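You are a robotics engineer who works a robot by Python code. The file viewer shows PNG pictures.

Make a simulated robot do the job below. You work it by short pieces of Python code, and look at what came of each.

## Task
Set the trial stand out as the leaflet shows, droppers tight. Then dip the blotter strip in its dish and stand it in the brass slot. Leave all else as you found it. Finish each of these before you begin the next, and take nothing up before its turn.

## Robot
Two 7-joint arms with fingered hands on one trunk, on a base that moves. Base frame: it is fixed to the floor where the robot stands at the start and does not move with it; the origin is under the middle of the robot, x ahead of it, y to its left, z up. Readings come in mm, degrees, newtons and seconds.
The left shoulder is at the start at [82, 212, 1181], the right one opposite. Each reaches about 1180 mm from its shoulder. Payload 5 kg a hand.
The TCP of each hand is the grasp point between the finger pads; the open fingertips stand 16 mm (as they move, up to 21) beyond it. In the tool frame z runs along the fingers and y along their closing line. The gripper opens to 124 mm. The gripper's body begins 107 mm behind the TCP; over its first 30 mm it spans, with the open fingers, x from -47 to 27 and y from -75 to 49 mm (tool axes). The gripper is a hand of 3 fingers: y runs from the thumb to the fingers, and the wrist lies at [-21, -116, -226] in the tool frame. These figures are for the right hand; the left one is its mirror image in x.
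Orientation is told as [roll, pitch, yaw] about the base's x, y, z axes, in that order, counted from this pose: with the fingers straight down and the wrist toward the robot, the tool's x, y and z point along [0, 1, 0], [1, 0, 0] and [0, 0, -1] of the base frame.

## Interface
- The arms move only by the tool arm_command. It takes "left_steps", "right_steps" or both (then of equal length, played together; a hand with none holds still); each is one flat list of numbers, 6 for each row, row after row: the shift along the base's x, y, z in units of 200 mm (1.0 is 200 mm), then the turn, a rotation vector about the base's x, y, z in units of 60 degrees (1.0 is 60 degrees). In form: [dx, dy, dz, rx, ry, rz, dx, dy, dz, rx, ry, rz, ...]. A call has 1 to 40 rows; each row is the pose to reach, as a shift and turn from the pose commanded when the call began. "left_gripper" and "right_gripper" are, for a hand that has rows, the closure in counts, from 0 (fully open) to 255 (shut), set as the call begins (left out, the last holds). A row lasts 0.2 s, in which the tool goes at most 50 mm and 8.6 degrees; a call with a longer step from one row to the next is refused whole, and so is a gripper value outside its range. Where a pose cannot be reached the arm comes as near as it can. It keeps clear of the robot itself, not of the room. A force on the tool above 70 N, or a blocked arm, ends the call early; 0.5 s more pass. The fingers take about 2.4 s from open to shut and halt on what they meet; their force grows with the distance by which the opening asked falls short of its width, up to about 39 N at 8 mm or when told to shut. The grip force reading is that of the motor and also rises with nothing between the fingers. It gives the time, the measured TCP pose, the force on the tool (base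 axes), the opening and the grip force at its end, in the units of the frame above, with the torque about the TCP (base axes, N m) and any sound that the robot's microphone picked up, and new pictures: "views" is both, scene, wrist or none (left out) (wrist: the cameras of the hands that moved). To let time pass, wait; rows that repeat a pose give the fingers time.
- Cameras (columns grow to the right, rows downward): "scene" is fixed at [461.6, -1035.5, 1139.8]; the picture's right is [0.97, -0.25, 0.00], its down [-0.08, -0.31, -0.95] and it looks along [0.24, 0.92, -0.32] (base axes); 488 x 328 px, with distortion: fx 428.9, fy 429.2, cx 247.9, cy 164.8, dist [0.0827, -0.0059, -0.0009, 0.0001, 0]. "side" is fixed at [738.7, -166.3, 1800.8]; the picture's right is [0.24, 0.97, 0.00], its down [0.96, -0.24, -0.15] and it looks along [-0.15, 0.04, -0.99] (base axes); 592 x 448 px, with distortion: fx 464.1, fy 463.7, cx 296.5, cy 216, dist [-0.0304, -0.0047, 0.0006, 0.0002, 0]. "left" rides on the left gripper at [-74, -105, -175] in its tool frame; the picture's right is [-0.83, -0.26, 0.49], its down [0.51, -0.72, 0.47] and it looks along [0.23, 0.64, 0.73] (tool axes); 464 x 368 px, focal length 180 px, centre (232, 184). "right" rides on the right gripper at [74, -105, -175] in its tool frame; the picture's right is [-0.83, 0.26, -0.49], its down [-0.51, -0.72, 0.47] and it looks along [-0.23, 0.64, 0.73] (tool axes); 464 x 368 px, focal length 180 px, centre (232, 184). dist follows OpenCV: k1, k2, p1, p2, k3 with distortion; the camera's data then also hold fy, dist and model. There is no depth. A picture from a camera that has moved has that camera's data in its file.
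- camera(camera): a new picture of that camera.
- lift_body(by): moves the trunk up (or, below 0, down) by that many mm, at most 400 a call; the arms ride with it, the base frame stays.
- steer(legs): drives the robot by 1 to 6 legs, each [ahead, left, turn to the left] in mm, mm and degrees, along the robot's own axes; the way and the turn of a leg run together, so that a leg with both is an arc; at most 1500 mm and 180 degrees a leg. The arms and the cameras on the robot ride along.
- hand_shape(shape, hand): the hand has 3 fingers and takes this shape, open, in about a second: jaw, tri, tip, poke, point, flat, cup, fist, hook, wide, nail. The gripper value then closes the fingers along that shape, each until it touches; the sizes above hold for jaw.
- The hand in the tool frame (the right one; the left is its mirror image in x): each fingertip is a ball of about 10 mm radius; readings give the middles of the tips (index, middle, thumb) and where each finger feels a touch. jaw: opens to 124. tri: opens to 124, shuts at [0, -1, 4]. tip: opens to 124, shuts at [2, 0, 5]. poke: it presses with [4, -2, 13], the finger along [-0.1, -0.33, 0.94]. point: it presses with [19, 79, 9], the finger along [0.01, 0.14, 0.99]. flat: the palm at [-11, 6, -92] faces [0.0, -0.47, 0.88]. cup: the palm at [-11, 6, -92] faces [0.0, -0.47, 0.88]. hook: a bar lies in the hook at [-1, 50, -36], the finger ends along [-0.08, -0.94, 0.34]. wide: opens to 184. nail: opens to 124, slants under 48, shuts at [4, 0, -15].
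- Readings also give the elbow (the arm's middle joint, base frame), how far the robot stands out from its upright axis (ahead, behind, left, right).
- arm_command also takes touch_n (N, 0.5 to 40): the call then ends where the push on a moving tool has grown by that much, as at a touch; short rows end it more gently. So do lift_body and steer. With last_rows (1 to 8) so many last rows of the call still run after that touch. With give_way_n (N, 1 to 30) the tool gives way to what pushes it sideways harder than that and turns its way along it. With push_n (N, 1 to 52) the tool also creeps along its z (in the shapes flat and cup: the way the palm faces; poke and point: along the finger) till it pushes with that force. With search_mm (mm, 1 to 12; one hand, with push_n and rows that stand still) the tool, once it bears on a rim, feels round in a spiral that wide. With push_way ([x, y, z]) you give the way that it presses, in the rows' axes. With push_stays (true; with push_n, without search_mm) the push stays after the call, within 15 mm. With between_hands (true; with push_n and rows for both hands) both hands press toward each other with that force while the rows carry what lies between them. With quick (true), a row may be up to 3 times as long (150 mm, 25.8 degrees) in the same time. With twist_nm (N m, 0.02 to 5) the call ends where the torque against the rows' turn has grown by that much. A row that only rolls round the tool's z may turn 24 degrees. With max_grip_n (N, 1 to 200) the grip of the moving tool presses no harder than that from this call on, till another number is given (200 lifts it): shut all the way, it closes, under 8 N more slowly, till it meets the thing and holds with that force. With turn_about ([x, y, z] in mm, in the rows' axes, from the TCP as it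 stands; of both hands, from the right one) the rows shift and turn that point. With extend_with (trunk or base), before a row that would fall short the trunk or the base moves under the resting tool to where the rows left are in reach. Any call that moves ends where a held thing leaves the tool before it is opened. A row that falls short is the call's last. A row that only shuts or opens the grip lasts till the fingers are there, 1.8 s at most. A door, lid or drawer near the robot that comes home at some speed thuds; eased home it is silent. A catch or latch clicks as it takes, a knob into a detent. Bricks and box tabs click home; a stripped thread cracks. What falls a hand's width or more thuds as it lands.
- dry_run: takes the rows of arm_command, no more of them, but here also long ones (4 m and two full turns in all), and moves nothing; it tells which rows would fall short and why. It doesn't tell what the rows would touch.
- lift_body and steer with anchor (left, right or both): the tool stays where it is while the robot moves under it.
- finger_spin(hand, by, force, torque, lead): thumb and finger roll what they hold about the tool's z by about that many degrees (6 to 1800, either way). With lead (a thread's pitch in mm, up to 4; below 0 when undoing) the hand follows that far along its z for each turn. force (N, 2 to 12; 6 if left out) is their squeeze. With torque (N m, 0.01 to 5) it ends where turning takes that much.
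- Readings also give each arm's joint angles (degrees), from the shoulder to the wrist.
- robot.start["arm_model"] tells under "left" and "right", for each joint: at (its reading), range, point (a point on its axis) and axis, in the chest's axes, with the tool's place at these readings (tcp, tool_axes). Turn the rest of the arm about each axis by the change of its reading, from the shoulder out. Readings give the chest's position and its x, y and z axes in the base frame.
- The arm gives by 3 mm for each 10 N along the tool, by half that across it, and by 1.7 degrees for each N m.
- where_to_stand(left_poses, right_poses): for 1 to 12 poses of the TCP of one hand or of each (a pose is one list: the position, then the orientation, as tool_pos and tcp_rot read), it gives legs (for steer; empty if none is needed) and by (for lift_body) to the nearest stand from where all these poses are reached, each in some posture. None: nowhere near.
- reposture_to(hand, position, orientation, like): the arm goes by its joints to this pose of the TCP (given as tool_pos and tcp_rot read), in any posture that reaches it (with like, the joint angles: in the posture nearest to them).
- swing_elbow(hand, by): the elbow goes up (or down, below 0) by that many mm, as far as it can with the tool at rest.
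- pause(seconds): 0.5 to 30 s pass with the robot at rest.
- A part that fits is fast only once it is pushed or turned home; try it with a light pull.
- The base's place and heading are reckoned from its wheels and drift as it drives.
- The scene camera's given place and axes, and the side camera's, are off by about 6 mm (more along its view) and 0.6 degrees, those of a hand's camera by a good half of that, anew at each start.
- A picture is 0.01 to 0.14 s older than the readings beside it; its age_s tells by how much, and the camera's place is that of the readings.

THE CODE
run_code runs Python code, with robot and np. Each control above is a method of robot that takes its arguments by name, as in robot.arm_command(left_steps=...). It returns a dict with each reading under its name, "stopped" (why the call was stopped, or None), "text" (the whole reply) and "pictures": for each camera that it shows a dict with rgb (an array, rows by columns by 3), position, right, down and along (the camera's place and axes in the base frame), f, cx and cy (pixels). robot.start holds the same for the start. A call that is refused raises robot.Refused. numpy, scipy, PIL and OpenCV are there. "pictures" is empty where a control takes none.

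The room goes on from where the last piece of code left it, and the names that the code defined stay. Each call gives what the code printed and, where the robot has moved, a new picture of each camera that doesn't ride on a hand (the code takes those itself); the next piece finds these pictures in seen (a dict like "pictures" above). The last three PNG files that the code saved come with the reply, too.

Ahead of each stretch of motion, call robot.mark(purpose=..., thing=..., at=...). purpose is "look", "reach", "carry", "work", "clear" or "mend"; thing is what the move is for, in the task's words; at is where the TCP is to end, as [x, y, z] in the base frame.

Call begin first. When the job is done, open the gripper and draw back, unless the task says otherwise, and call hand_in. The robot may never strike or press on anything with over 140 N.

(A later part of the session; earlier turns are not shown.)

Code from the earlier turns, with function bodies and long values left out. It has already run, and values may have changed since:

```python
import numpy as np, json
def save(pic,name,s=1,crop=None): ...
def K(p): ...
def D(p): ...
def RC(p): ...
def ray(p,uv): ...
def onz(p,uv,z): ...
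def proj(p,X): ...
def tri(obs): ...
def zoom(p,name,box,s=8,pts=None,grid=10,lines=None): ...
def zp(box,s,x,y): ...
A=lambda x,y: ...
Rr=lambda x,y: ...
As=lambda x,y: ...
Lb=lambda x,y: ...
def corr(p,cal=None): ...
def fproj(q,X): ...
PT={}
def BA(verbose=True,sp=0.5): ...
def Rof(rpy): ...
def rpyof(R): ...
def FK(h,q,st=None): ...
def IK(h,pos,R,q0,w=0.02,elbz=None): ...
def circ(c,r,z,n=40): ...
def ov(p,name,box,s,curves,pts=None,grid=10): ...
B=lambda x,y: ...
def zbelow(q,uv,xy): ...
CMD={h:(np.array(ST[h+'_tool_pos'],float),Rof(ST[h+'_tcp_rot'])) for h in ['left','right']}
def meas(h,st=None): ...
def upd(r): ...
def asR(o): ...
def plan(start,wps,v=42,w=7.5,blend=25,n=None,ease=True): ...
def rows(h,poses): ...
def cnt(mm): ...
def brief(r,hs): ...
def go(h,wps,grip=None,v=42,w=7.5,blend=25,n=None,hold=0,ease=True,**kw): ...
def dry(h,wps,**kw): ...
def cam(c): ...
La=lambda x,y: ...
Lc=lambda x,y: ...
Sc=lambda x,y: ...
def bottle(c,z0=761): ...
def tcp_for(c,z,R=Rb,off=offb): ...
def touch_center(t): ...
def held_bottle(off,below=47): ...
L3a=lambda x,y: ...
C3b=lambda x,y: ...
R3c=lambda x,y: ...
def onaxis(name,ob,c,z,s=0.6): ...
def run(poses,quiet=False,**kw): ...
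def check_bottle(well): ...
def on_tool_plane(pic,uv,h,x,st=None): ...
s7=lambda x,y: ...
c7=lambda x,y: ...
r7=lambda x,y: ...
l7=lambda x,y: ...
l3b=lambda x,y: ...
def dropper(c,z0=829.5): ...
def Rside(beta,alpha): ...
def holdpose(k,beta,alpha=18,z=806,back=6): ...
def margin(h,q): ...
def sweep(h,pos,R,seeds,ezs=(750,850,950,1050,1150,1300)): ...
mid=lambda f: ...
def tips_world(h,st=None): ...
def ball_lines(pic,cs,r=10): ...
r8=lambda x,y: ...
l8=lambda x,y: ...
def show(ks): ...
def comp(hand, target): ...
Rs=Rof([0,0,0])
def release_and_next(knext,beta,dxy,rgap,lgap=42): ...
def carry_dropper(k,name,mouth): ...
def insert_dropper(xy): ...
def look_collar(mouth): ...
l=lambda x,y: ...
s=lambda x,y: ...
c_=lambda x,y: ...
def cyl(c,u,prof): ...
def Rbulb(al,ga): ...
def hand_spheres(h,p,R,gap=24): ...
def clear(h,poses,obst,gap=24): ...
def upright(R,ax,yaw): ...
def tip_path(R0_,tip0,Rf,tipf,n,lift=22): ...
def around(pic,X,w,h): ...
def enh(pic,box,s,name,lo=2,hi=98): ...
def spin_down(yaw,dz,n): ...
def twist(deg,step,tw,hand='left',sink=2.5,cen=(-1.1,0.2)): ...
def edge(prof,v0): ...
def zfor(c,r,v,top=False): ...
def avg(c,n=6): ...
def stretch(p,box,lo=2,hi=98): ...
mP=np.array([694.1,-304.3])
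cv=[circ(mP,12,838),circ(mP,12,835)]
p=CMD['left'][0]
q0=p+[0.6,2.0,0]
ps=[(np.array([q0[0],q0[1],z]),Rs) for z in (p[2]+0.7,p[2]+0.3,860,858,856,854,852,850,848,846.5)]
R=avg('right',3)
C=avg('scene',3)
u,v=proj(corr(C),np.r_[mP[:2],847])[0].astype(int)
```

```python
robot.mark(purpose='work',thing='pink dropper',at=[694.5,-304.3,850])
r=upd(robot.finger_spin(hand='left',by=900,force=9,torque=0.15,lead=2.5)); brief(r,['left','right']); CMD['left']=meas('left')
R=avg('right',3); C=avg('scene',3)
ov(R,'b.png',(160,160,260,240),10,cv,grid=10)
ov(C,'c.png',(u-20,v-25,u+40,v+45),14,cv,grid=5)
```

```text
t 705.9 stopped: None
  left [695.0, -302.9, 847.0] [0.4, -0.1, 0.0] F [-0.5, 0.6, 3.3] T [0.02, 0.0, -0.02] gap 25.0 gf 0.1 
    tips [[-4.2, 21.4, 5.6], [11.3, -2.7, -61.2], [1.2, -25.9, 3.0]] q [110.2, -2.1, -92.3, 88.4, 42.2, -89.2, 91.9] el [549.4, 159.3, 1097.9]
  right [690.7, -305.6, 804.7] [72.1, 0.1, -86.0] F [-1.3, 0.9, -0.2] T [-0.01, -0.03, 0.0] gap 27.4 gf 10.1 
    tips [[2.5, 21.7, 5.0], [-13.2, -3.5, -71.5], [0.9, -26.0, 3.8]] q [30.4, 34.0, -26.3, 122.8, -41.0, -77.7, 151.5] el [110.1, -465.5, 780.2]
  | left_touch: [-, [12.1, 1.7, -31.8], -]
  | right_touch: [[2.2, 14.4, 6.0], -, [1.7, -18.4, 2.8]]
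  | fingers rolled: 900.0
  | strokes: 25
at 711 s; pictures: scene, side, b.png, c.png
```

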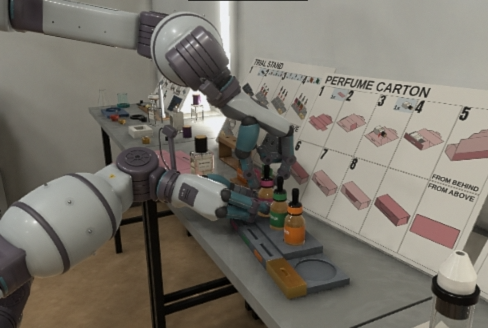

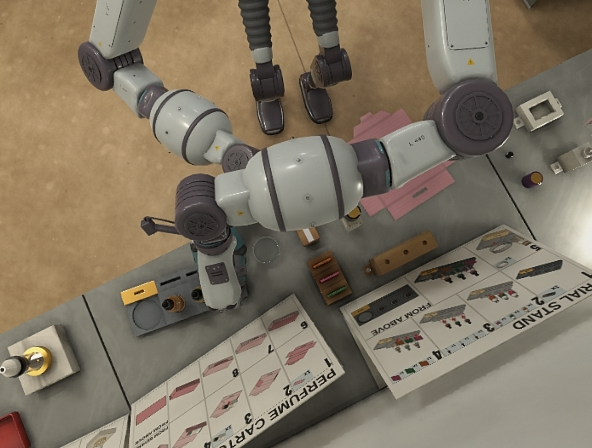

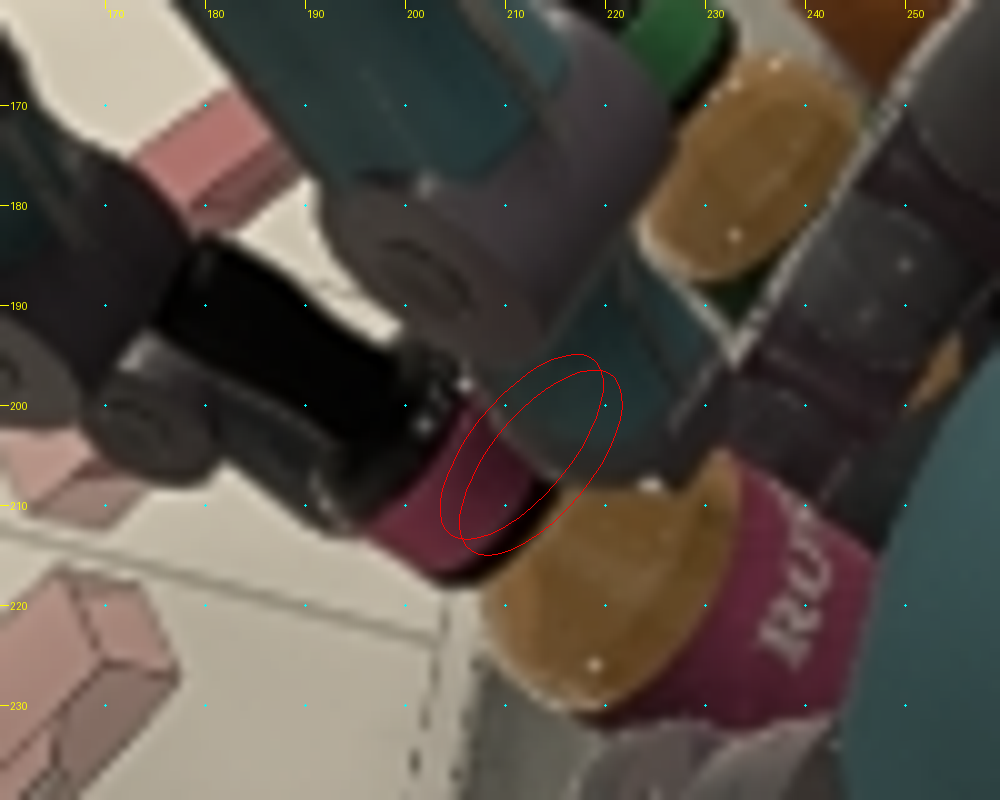

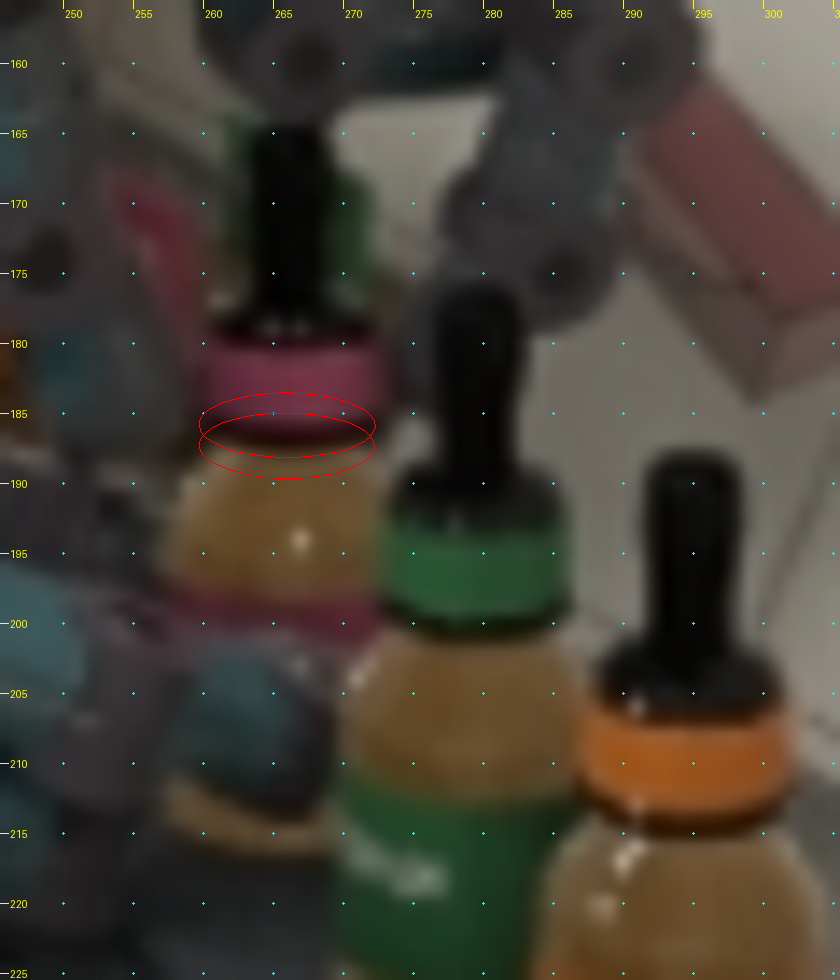

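```python
p,Rl=CMD['left']
robot.mark(purpose='mend',thing='pink bottle',at=[694.2,-304,851.5])
r=run({'left':[(p+[-0.5,-0.6,2.5],Rs),(p+[-1.0,-1.2,4.5],Rs)],'right':[CMD['right']]},left_gripper=cnt(34),right_gripper=cnt(36))
R=avg('right',3); C=avg('scene',3); L=cam('left')
cv=[circ(mP,12,835),circ(mP,12,849),circ(mP,17,815)]
ov(R,'b.png',(160,160,260,240),10,cv,grid=10)
ov(C,'c.png',(u-20,v-25,u+40,v+45),14,cv,grid=5)
ov(L,'a.png',(200,180,280,260),12,cv,grid=10)
```

```text
t 712.6 stopped: None
  left [693.2, -304.0, 854.2] [-0.1, -0.1, 0.0] F [-0.7, -0.1, 2.4] T [0.07, -0.02, 0.01] gap 35.2 gf 0.1 
    tips [[-1.1, 26.4, 5.6], [12.9, -4.9, -55.2], [-0.1, -28.2, 2.6]] q [110.3, -2.0, -91.8, 88.7, 42.4, -89.3, 91.9] el [548.9, 161.2, 1097.4]
  right [691.0, -305.9, 804.9] [72.1, 0.1, -86.0] F [0.4, 0.0, 0.1] T [-0.01, 0.03, -0.01] gap 29.6 gf 0.0 
    tips [[1.4, 23.8, 6.5], [-13.2, -3.5, -71.5], [1.2, -28.1, 2.5]] q [30.4, 34.0, -26.3, 122.7, -40.9, -77.7, 151.5] el [110.6, -467.2, 780.7]
  | left_touch: [-, [12.6, 3.8, -27.7], -]
  | left joints allow a turn about the tool's z of: [180.0, -80.0]
  | right joints allow a turn about the tool's z of: [140.0, -340.0]
at 718 s; pictures: scene, side, b.png, c.png, a.png
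```

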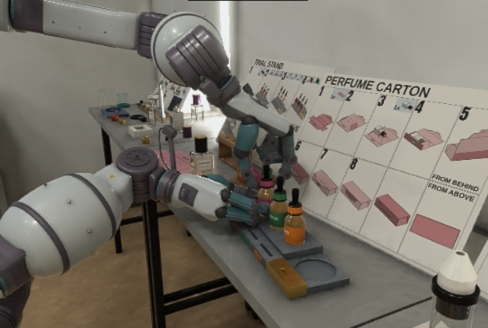

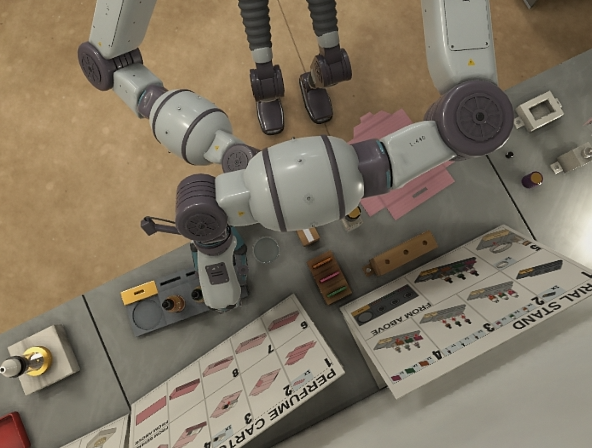

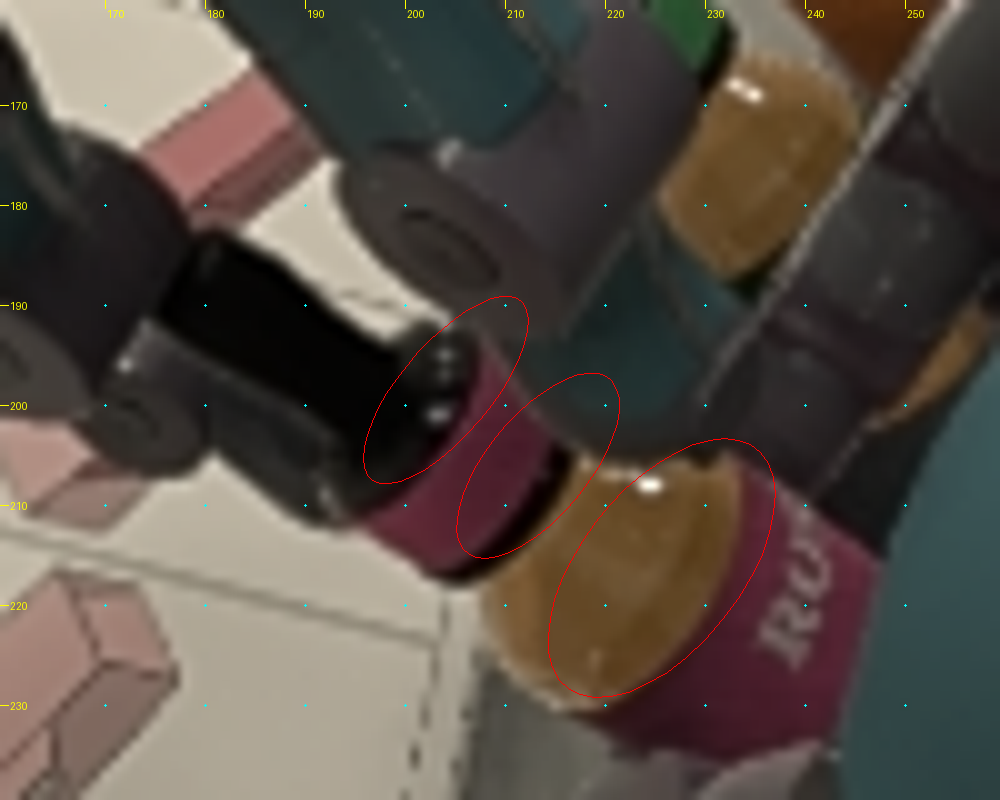

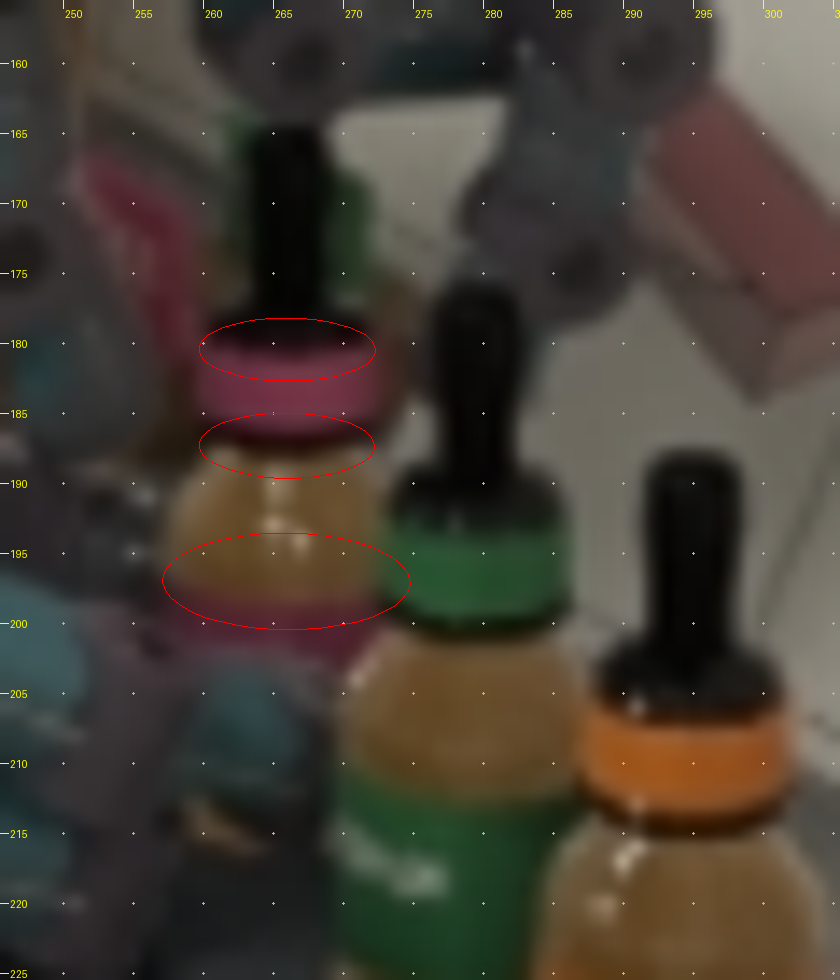

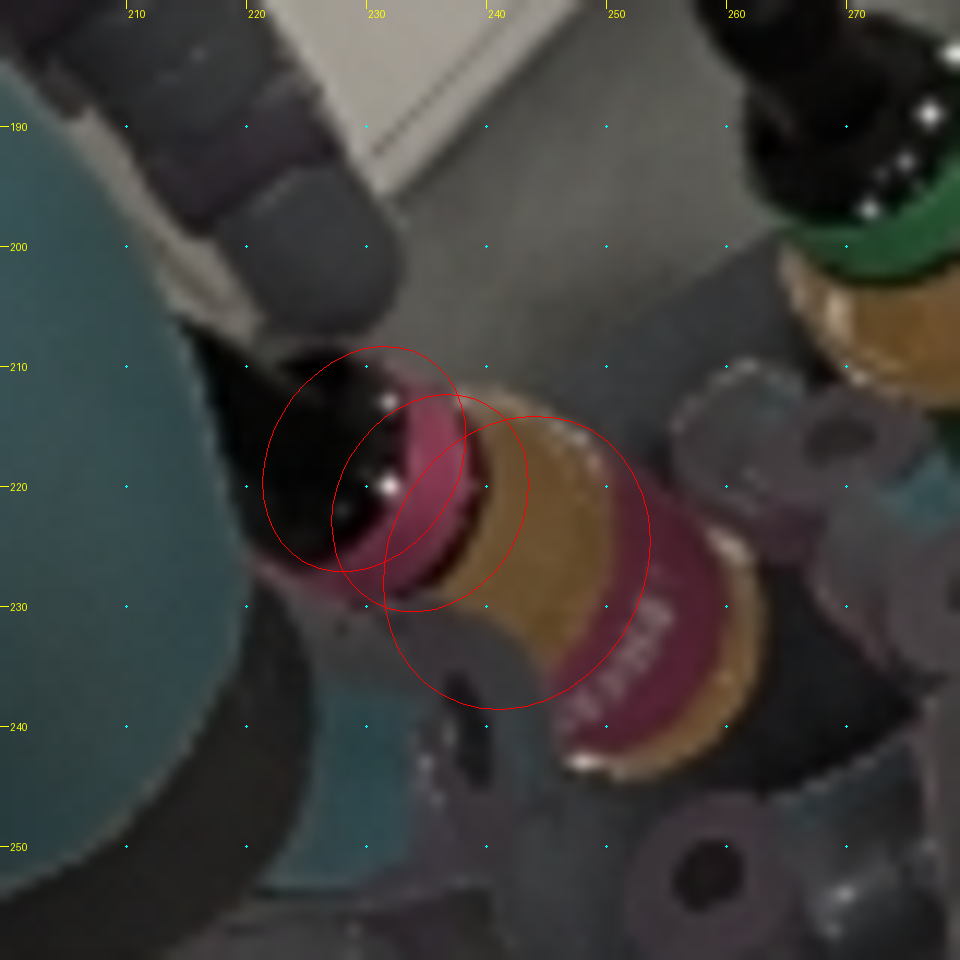

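```python
p,Rl=CMD['left']
r=run({'left':[(p+[0.3,-0.5,3],Rs),(p+[0.6,-0.5,6],Rs)]})
R=avg('right',3); C=avg('scene',3); L=cam('left')
ov(R,'b.png',(160,160,260,240),10,cv,grid=10)
ov(C,'c.png',(u-20,v-25,u+40,v+45),14,cv,grid=5)
ov(L,'a.png',(200,180,280,260),12,cv,grid=10)
```

```text
t 723.2 stopped: None
  left [694.2, -306.2, 858.4] [-0.1, 0.0, 0.0] F [-0.4, -0.2, 0.1] T [0.0, -0.04, 0.02] gap 35.9 gf 0.1 
    tips [[-1.1, 26.4, 5.6], [13.6, -4.0, -57.3], [-0.1, -28.2, 2.6]] q [110.5, -2.0, -91.4, 88.7, 42.6, -89.5, 91.7] el [553.5, 156.8, 1098.4]
  | left joints allow a turn about the tool's z of: [180.0, -80.0]
at 729 s; pictures: scene, side, b.png, c.png, a.png
```

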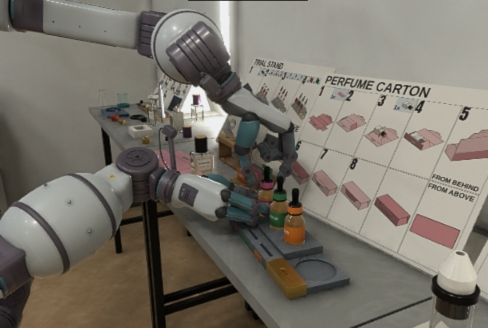

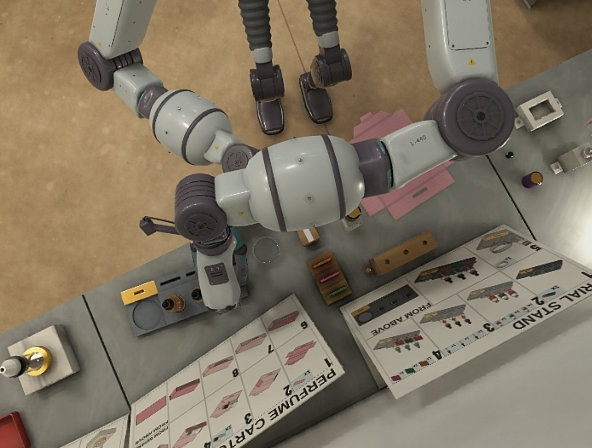

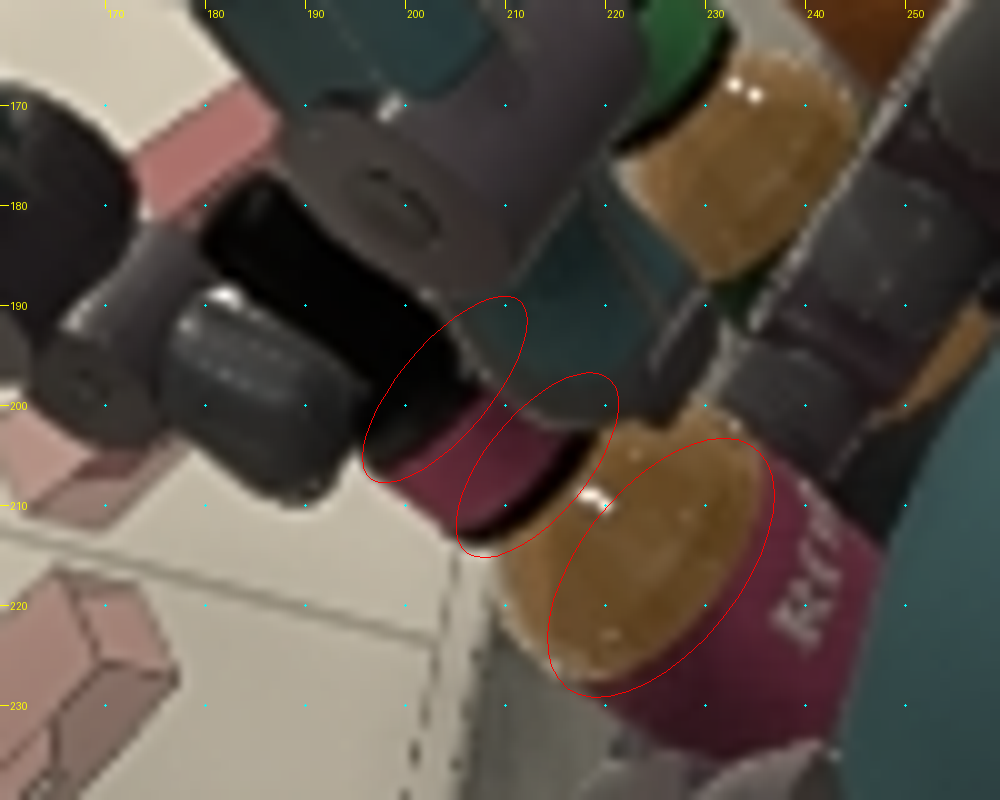

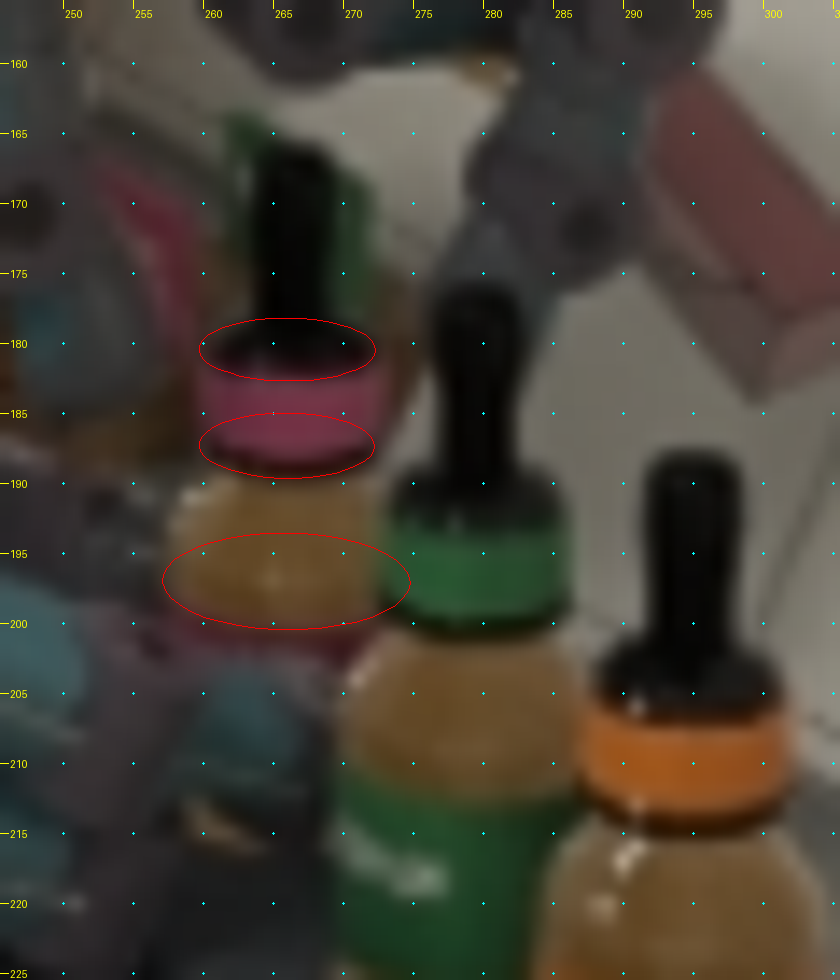

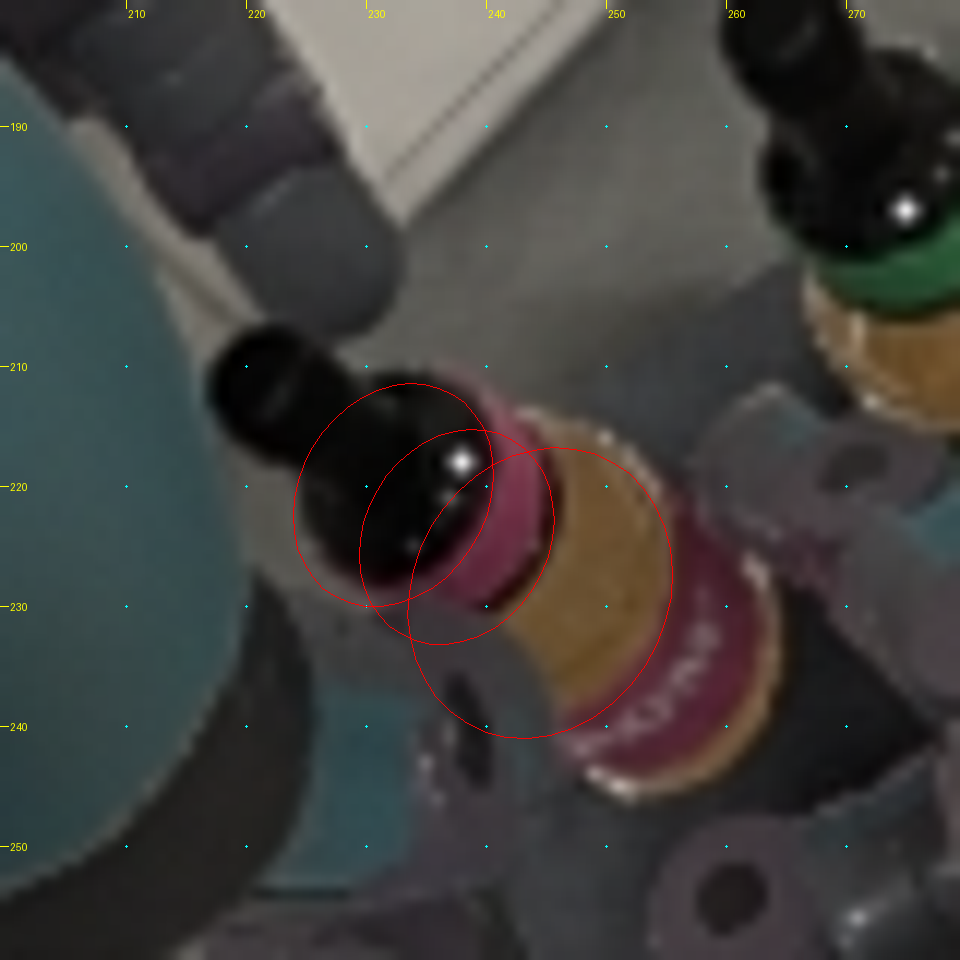

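```python
robot.mark(purpose='work',thing='pink dropper',at=[694.9,-304.8,851.8])
t=comp('left',[694.8,-305.0,851.8]); p=CMD['left'][0]
r=run({'left':[((p+t)/2,Rs),(t,Rs)]},left_gripper=cnt(30),quiet=True); print(r['left_tool_pos'])
r=run({'right':[CMD['right']]*2},right_gripper=255,max_grip_n=14)
r=run({'left':[CMD['left']]*2},left_gripper=255,max_grip_n=9)
```

```text
[695.0, -304.1, 850.6]
t 732.5 stopped: None
  right [691.2, -305.9, 804.5] [72.0, 0.1, -86.0] F [0.5, 0.4, 0.0] T [0.0, -0.02, 0.02] gap 30.3 gf 14.2 
    tips [[1.9, 23.9, 5.1], [-11.4, -4.1, -65.3], [0.0, -23.3, 2.7]] q [30.4, 34.0, -26.3, 122.7, -40.9, -77.7, 151.5] el [110.6, -467.2, 780.7]
  | left_mean force: [0.05, -0.07, 0.08]
  | right_mean force: [-0.12, 0.14, 0.12]
  | right_touch: [[2.5, 16.9, 5.1], -, [-0.6, -15.5, 3.0]]
  | right joints allow a turn about the tool's z of: [140.0, -340.0]
t 734.7 stopped: None
  left [695.1, -304.0, 850.4] [-0.1, 0.0, 0.1] F [-1.1, -0.3, -0.5] T [0.0, 0.03, -0.03] gap 20.4 gf 9.2 
    tips [[-2.0, 19.3, 6.0], [12.7, -3.9, -66.2], [0.9, -19.6, 3.2]] q [110.0, -1.9, -91.7, 88.7, 42.1, -89.1, 91.8] el [550.6, 159.3, 1094.7]
  | left_mean force: [-0.28, -0.06, 0.07]
  | left_touch: [[-2.6, 11.6, 3.8], -, [0.4, -11.6, 2.1]]
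  | right_mean force: [0.56, 0.1, 0.13]
  | right_touch: [[2.1, 17.2, 5.7], -, [-0.6, -14.4, 3.4]]
  | left joints allow a turn about the tool's z of: [180.0, -80.0]
at 735 s; pictures: scene, side
```

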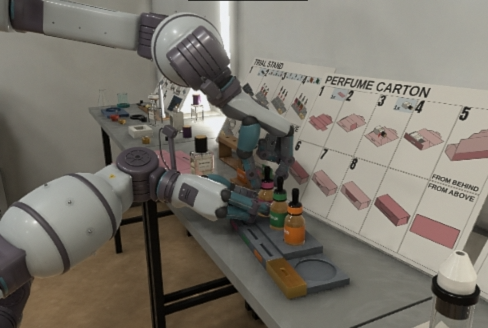

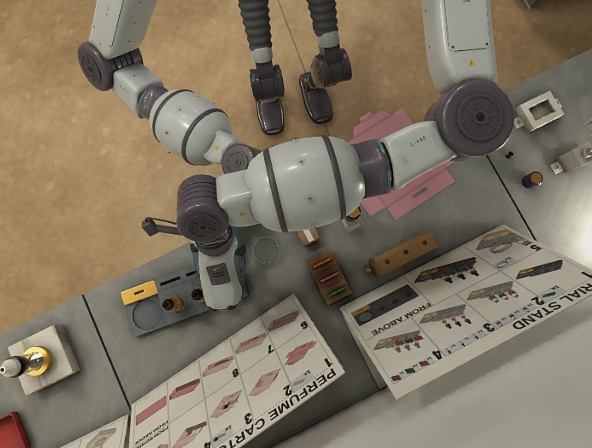

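```python
r=run({'right':[CMD['right']]*2,'left':[CMD['left']]*2},right_gripper=255,left_gripper=255,max_grip_n=24)
if r['left_finger_force']>18:
    r=twist(32,2.0,0.18,cen=(-1.1,0))
R=avg('right',2); C=avg('scene',2)
ov(R,'b.png',(160,160,260,240),10,cv,grid=10)
ov(C,'c.png',(u-20,v-25,u+40,v+45),14,cv,grid=5)
```

```text
t 740.2 stopped: None
  right [691.1, -305.9, 804.6] [72.0, 0.1, -86.1] F [-0.1, 0.8, 0.4] T [-0.01, 0.02, -0.04] gap 28.1 gf 24.0 
    tips [[2.4, 23.0, 5.4], [-12.1, -2.1, -70.6], [0.0, -23.3, 2.7]] q [30.5, 34.0, -26.3, 122.7, -41.0, -77.8, 151.4] el [110.6, -467.2, 780.7]
  left [695.2, -304.0, 850.2] [-0.1, 0.0, 0.1] F [-0.5, 0.5, 0.2] T [0.03, 0.01, 0.04] gap 20.1 gf 24.2 
    tips [[-2.5, 18.7, 5.5], [13.2, -3.4, -69.7], [0.1, -19.4, 2.8]] q [110.0, -1.9, -91.7, 88.7, 42.1, -89.1, 91.8] el [550.6, 159.3, 1094.7]
  | left_mean force: [-0.25, 0.22, -0.03]
  | left_touch: [[-1.8, 12.5, 3.5], -, [0.0, -10.5, 2.8]]
  | right_mean force: [-0.16, 0.02, 0.42]
  | right_touch: [[1.8, 16.8, 4.5], -, [0.5, -14.0, 2.7]]
  | left joints allow a turn about the tool's z of: [180.0, -80.0]
  | right joints allow a turn about the tool's z of: [140.0, -340.0]
t 744.1 stopped: stopped in row 11 (left hand): the torque grew by the amount asked; the commanded pose is now the measured one
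  left [695.5, -304.2, 850.7] [-0.1, -0.2, -20.0] F [1.0, 1.5, 0.4] T [0.03, 0.0, 0.19] gap 19.6 gf 23.6 
    tips [[-2.4, 18.3, 5.8], [12.9, -1.9, -70.2], [-3.0, -17.9, 2.8]] q [111.0, 2.5, -92.5, 91.5, 44.3, -75.6, 75.0] el [554.0, 197.5, 1103.1]
  | left_touch: [[-4.4, 12.1, 4.5], -, [-4.8, -11.0, 3.2]]
  | right_touch: [[2.5, 16.7, 4.6], -, [1.6, -15.2, 2.7]]
  | left joints allow a turn about the tool's z of: [160.0, -100.0]
  | stopped in row 11 (left hand): the torque grew by the amount asked; the commanded pose is now the measured one
  right [0.2, -0.9, -0.1] [0.12, 0.03, -0.18] 24.4 [[2.7, 24.4, 5.2], [-12.1, -2.1, -70.6], [1.9, -22.7, 3.2]]
at 748 s; pictures: scene, side, b.png, c.png
```

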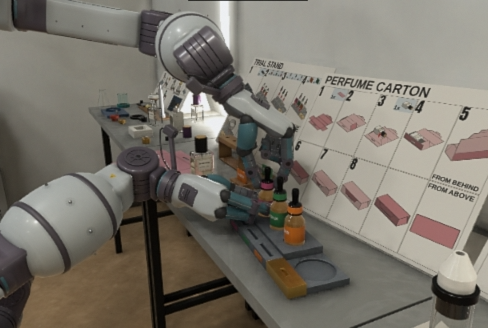

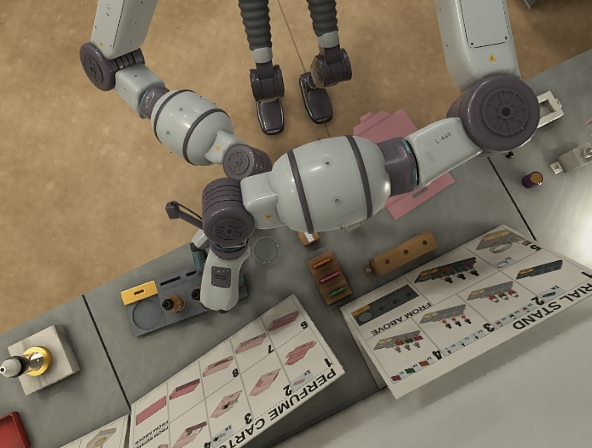

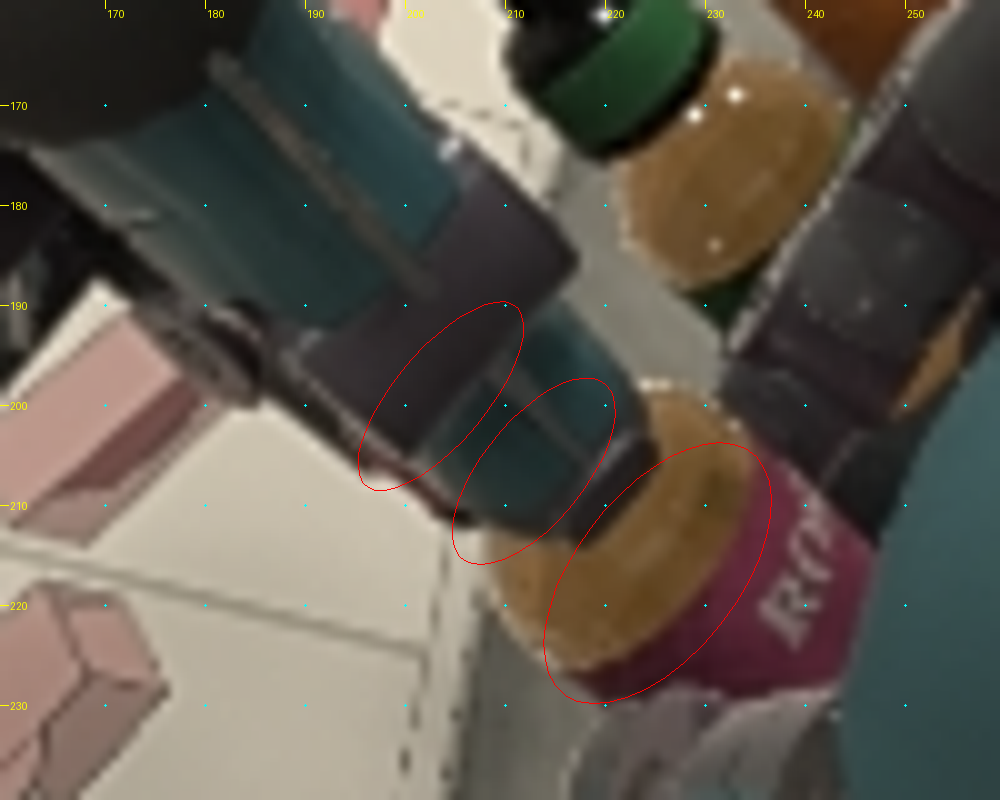

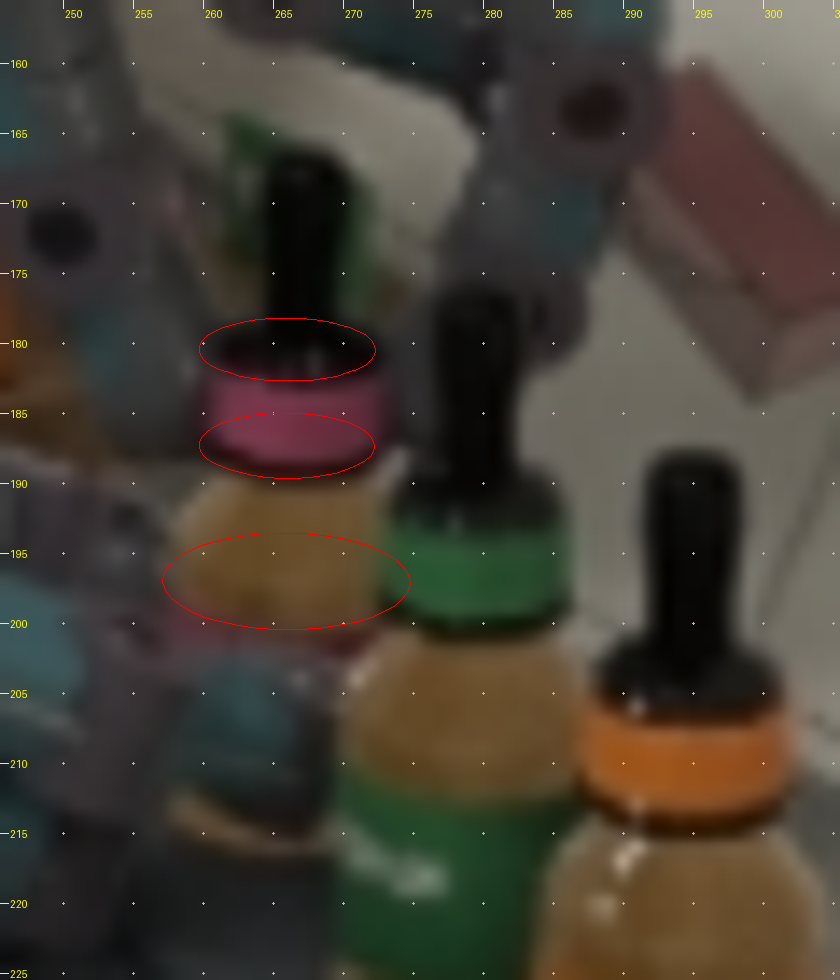

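```python
CMD['left']=meas('left'); CMD['right']=meas('right')
r=twist(7,1.75,0.05,cen=(-3.5,0.5))
```

```text
t 753.2 stopped: None
  left [696.2, -302.6, 850.2] [-0.2, -0.3, -26.8] F [0.2, 2.2, 0.2] T [0.02, -0.05, 0.22] gap 18.6 gf 24.3 
    tips [[-6.9, 18.5, 4.9], [12.9, -1.9, -70.2], [-3.3, -19.5, 2.8]] q [111.0, 3.9, -92.3, 91.9, 45.7, -70.9, 68.3] el [552.3, 207.7, 1101.3]
  | left_touch: [[-6.1, 12.0, 5.0], -, [-4.0, -12.1, 3.2]]
  | right_touch: [[3.1, 16.4, 5.2], -, [-0.6, -15.1, 2.6]]
  | left joints allow a turn about the tool's z of: [150.0, -110.0]
  right [-1.0, -1.1, -0.5] [0.14, 0.0, -0.24] 23.8 [[0.9, 23.3, 4.7], [-12.1, -2.1, -70.6], [0.8, -23.1, 4.4]]
at 754 s; pictures: scene, side
```

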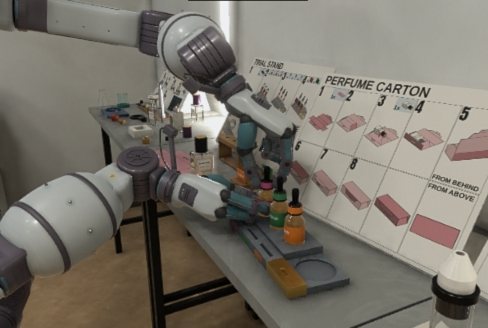

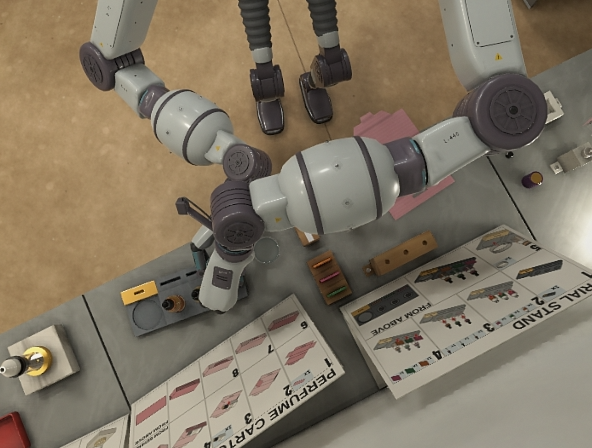

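```python
print({k:PT[k].round(1) for k in PT})
CMD['left']=meas('left')
p,Rl=CMD['left']; ph,Rh0=CMD['right']
Rc=Rof([0,-9,12]); rowc=np.array([-np.sin(np.radians(12)),np.cos(np.radians(12)),0])
cO=np.array([697,-96,799.]); gO=cO+rowc*8+[0,0,-3]
pl=[(p+[0,0,2],Rl),(p+[0,0,5],Rl)]+plan((p+[0,0,5],Rl),[(p+[0,0,58],Rl),([700,-235,905],Rof([0,-4,-8])),(gO+[0,-8,75],Rc),(gO+[0,0,32],Rc)],v=40,blend=18)
Rp=Rside(18,22); hp=np.array([560,-455,812.])
pr=[(ph,Rh0)]*3+plan(CMD['right'],[(ph-Rh0[:,2]*75,Rh0),(ph-Rh0[:,2]*120+[0,-30,-10],Rh0),(hp,Rp)],v=30,blend=20)
n=max(len(pl),len(pr)); print(len(pl),len(pr))
pl2=pl+[pl[-1]]*(n-len(pl)); pr2=pr+[pr[-1]]*(n-len(pr))
d=robot.dry_run(left_steps=rows('left',pl2),right_steps=rows('right',pr2)); print(d['text'])
for s in [(655,-431),(649,-371),(643,-311)]:
    a=np.array([s[0],s[1]+8,798.]); Ra=Rof([0,-11,6])
    print(int(min(np.linalg.norm(c1-c2)-r1-r2 for c1,r1 in hand_spheres('left',a,Ra,10) for c2,r2 in hand_spheres('right',hp,Rp,37))))
print(hp+Rp@np.array([74,-105,-175]))
```

```text
{'wP': array([ 694.6, -306.1,  782.8]), 'wG': array([ 700.1, -365.7,  783.4]), 'wO': array([ 706.6, -425. ,  783.2]), 'sP': array([ 642.8, -311.1,  776.5]), 'sG': array([ 649. , -371.7,  777.1]), 'sO': array([ 655.1, -431.3,  777. ]), 'sB': array([ 662.5, -502.2,  778. ]), 'bc1': array([ 652.6, -542.3,  778. ]), 'bc2': array([ 682.2, -539.4,  778.1]), 'bc3': array([ 644.7, -465.6,  778.1]), 'topc': array([ 745.3, -454.4,  784.2]), 'lowc': array([ 754.7, -532.3,  771.8]), 'rk1': array([ 686.3, -130.1,  770.3]), 'rk2': array([672.5, -71.3, 771.3]), 'rk3': array([776.3, -48.9, 771.6]), 'rk4': array([ 789.3, -107.6,  770.9]), 'bl1': array([ 592.8, -139.4,  784.5]), 'bl2': array([ 651.1, -126.8,  786.4]), 'bl3': array([642.7, -88.5, 786.6]), 'bl4': array([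 583.9, -101.2,  784.6]), 'st1': array([ 646.1, -114.2,  786.4]), 'st2': array([ 643.6, -102.3,  787.1]), 'st3': array([ 562.4, -131.9,  785.3]), 'pc': array([ 745.5, -174.1,  762.7]), 'tc': array([801.3, -84.4, 763.5]), 'cO': array([696.7, -96.8, 799.7]), 'cP': array([730.4, -89.8, 800. ]), 'cG': array([764.6, -82.6, 799.2]), 'perf': array([613.6, -15.9, 869.5]), 'tc2': array([712.8, 326.9, 764.9]), 'bP': array([673.9, 265.8, 840.7]), 'bG': array([657.2, 200.3, 840.4]), 'bO': array([632.7, 317.8, 839.8]), 'dG': array([710. , 120.1, 866.9]), 'dO': array([720. ,  75.8, 866.2]), 'tab': array([731.2, -16.8, 769.2]), 'cartA': array([643.5,  90.1, 760.7]), 'cartC': array([607.7,  76. , 762.5]), 'rkFL': array([686.7, 138.4, 827.1]), 'rkBL': array([725.2, 146.6, 826.3]), 'rkFR': array([716.1,   5.4, 821.8]), 'screw': array([7.373e+02, 4.000e-01, 7.604e+02]), 'dP': array([729.8,  31.5, 866. ]), 'hb1': array([ 705.8, -426.5,  804.4]), 'hb2': array([ 705.6, -426.2,  797.5]), 'hb3': array([ 705.6, -426.1,  843. ]), 'mO': array([ 707.3, -424.2,  847.5]), 'mG': array([ 700.4, -365.3,  847.3]), 'mP': array([ 694.3, -305. ,  847.4]), 'ri8': array([ 665.4, -462.7,  822. ]), 'rm8': array([ 598.4, -434.1,  828.1]), 'rt8': array([ 655.2, -397. ,  821.5]), 'ri7': array([ 516.7, -531.4,  947.6]), 'rt7': array([ 373.6, -531.4,  948.4]), 'li8': array([751.3,  82.1, 855.9])}
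13 14
every row is in reach
left fingertips at the last pose, as now bent (base frame): [[714.0, -88.0, 827.0], [680.0, -80.0, 899.0], [677.0, -94.0, 823.0]]
right fingertips at the last pose, as now bent (base frame): [[572.0, -475.0, 814.0], [492.0, -475.0, 829.0], [555.0, -432.0, 812.0]]
26
25
53
[ 399.60160351 -396.71306472  946.16775909]
at 759 s; pictures: scene, side
```

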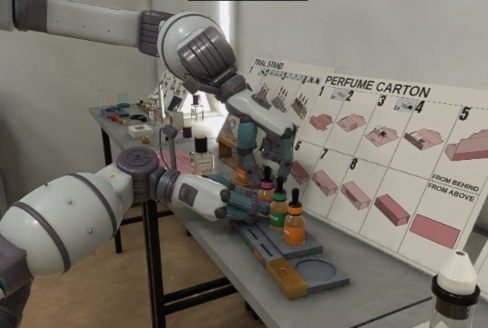

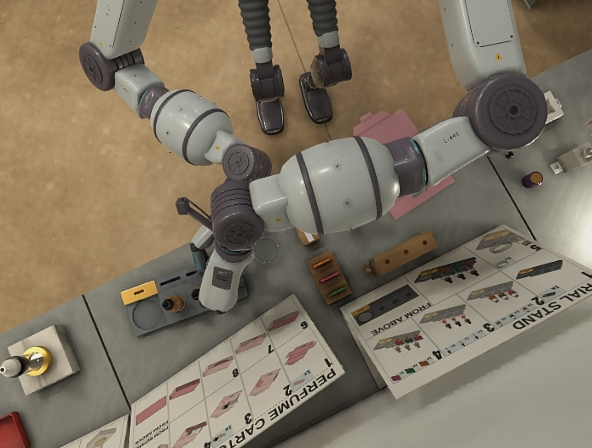

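```python
def rcam(p,R):
    q=dict(cam='right',f=180,cx=232,cy=184); q0=R_last
    q=dict(q0); q['position']=p+R@np.array([74,-105,-175.]); q['right']=R@np.array([-0.83,0.26,-0.49]); q['down']=R@np.array([-0.51,-0.72,0.47]); q['along']=R@np.array([-0.23,0.64,0.73]); return q
R_last=cam('right')
for hp_,b,a in [((545,-530,815),35,12),((540,-500,800),25,10),((575,-560,810),45,12),((520,-480,800),20,10)]:
    hp_=np.array(hp_,float); Rp_=Rside(b,a); cl=[]
    for s in [(655,-431),(649,-371),(643,-311)]:
        a_=np.array([s[0],s[1]+8,798.]); Ra=Rof([0,-11,6])
        cl.append(int(min(np.linalg.norm(c1-c2)-r1-r2 for c1,r1 in hand_spheres('left',a_,Ra,10) for c2,r2 in hand_spheres('right',hp_,Rp_,37))))
    q=rcam(hp_,Rp_); print(hp_,b,a,cl,q['position'].round(),proj(q,np.array([PT['sO'],PT['sG'],PT['sP']])).round().tolist())
    pr=[(ph,Rh0)]*3+plan(CMD['right'],[(ph-Rh0[:,2]*75,Rh0),(ph-Rh0[:,2]*130+[0,-40,-14],Rh0),(hp_,Rp_)],v=34,blend=20)
    print(len(pr),robot.dry_run(right_steps=rows('right',pr))['text'].split('\n')[0])
```

```text
[ 545. -530.  815.] 35 12 [91, 107, 141] [ 357. -533.  924.] [[191.0, 260.0], [170.0, 292.0], [146.0, 329.0]]
15 every row is in reach
[ 540. -500.  800.] 25 10 [81, 110, 132] [ 351. -472.  903.] [[192.0, 254.0], [171.0, 291.0], [146.0, 335.0]]
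14 every row is in reach
[ 575. -560.  810.] 45 12 [100, 131, 171] [ 391. -596.  919.] [[185.0, 268.0], [161.0, 298.0], [138.0, 330.0]]
16 every row is in reach
[ 520. -480.  800.] 20 10 [89, 110, 124] [ 334. -436.  903.] [[192.0, 247.0], [173.0, 282.0], [150.0, 326.0]]
14 every row is in reach
at 766 s; pictures: scene, side
```

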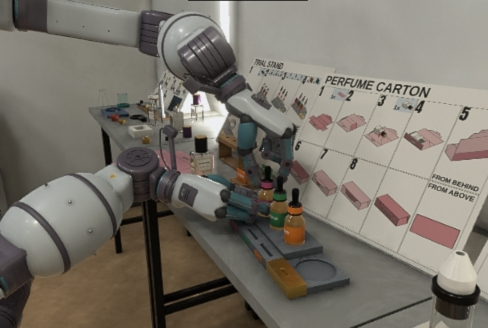

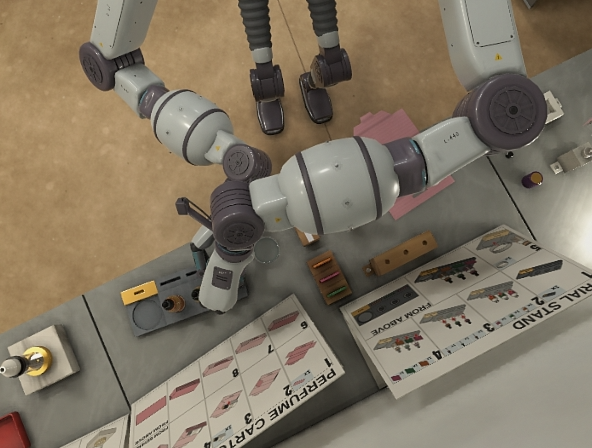

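```python
hp=np.array([548,-445,800.]); Rp=Rside(13,10); cl=[]
for s in [(655,-431),(649,-371),(643,-311)]:
    a_=np.array([s[0],s[1]+8,798.]); Ra=Rof([0,-11,6])
    cl.append(int(min(np.linalg.norm(c1-c2)-r1-r2 for c1,r1 in hand_spheres('left',a_,Ra,10) for c2,r2 in hand_spheres('right',hp,Rp,37))))
print(cl)
pr=[(ph,Rh0)]*2+plan(CMD['right'],[(ph-Rh0[:,2]*70,Rh0),(np.array([570,-335,826.]),Rside(6,15)),(hp,Rp)],v=30,blend=20)
n=max(len(pl),len(pr)); pl2=pl+[pl[-1]]*(n-len(pl)); pr2=pr+[pr[-1]]*(n-len(pr))
print([int(min(np.linalg.norm(c1-c2)-r1-r2 for c1,r1 in hand_spheres('left',a,Ra,40) for c2,r2 in hand_spheres('right',b,Rb_,37))) for (a,Ra),(b,Rb_) in zip(pl2,pr2)])
d=robot.dry_run(left_steps=rows('left',pl2),right_steps=rows('right',pr2)); print(d['text'].split('\n')[0])
if min(cl)>40 and 'every row is in reach' in d['text']:
    robot.mark(purpose='clear',thing='pink dropper and bottle',at=(p+[0,0,58]).tolist())
    k=5
    r=run({'left':pl2[:k],'right':pr2[:k]},left_gripper=cnt(38),right_gripper=cnt(38),quiet=True)
    robot.mark(purpose='reach',thing='orange name card',at=gO.tolist())
    r=run({'left':pl2[k:],'right':pr2[k:]},left_gripper=cnt(15))
    L=avg('left',2); R=avg('right',2); C=avg('scene',2); S=avg('side',2)
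    zoom(L,'a.png',(170,150,330,290),6,grid=10)
    zoom(R,'b.png',(110,160,270,350),6,grid=10)
    zoom(C,'c.png',(200,140,360,300),6,grid=10)
```

```text
[60, 68, 83]
[20, 22, 37, 61, 69, 84, 112, 149, 171, 197, 227, 242, 249]
every row is in reach
t 774.8 stopped: None
  left [694.4, -88.9, 828.6] [0.1, -8.9, 11.6] F [-0.6, -1.2, 0.8] T [0.0, -0.05, -0.03] gap 15.1 gf 0.1 
    tips [[-2.2, 16.8, 5.1], [13.4, -4.1, -56.8], [0.1, -17.6, 3.0]] q [109.1, 19.8, -96.9, 111.6, 31.4, -96.3, 104.4] el [534.5, 340.4, 1088.1]
  right [548.0, -444.8, 801.2] [79.8, -0.3, -76.4] F [-0.5, 0.1, -0.8] T [0.03, -0.01, 0.03] gap 38.4 gf 0.1 
    tips [[1.6, 28.2, 4.8], [-13.2, -3.8, -57.0], [0.1, -29.6, 4.0]] q [-5.0, 26.0, 11.8, 129.1, -41.3, -33.7, 153.9] el [-140.2, -430.5, 821.3]
  | left joints allow a turn about the tool's z of: [90.0, -70.0]
  | right joints allow a turn about the tool's z of: [130.0, -20.0]
at 781 s; pictures: scene, side, a.png, b.png, c.png
```

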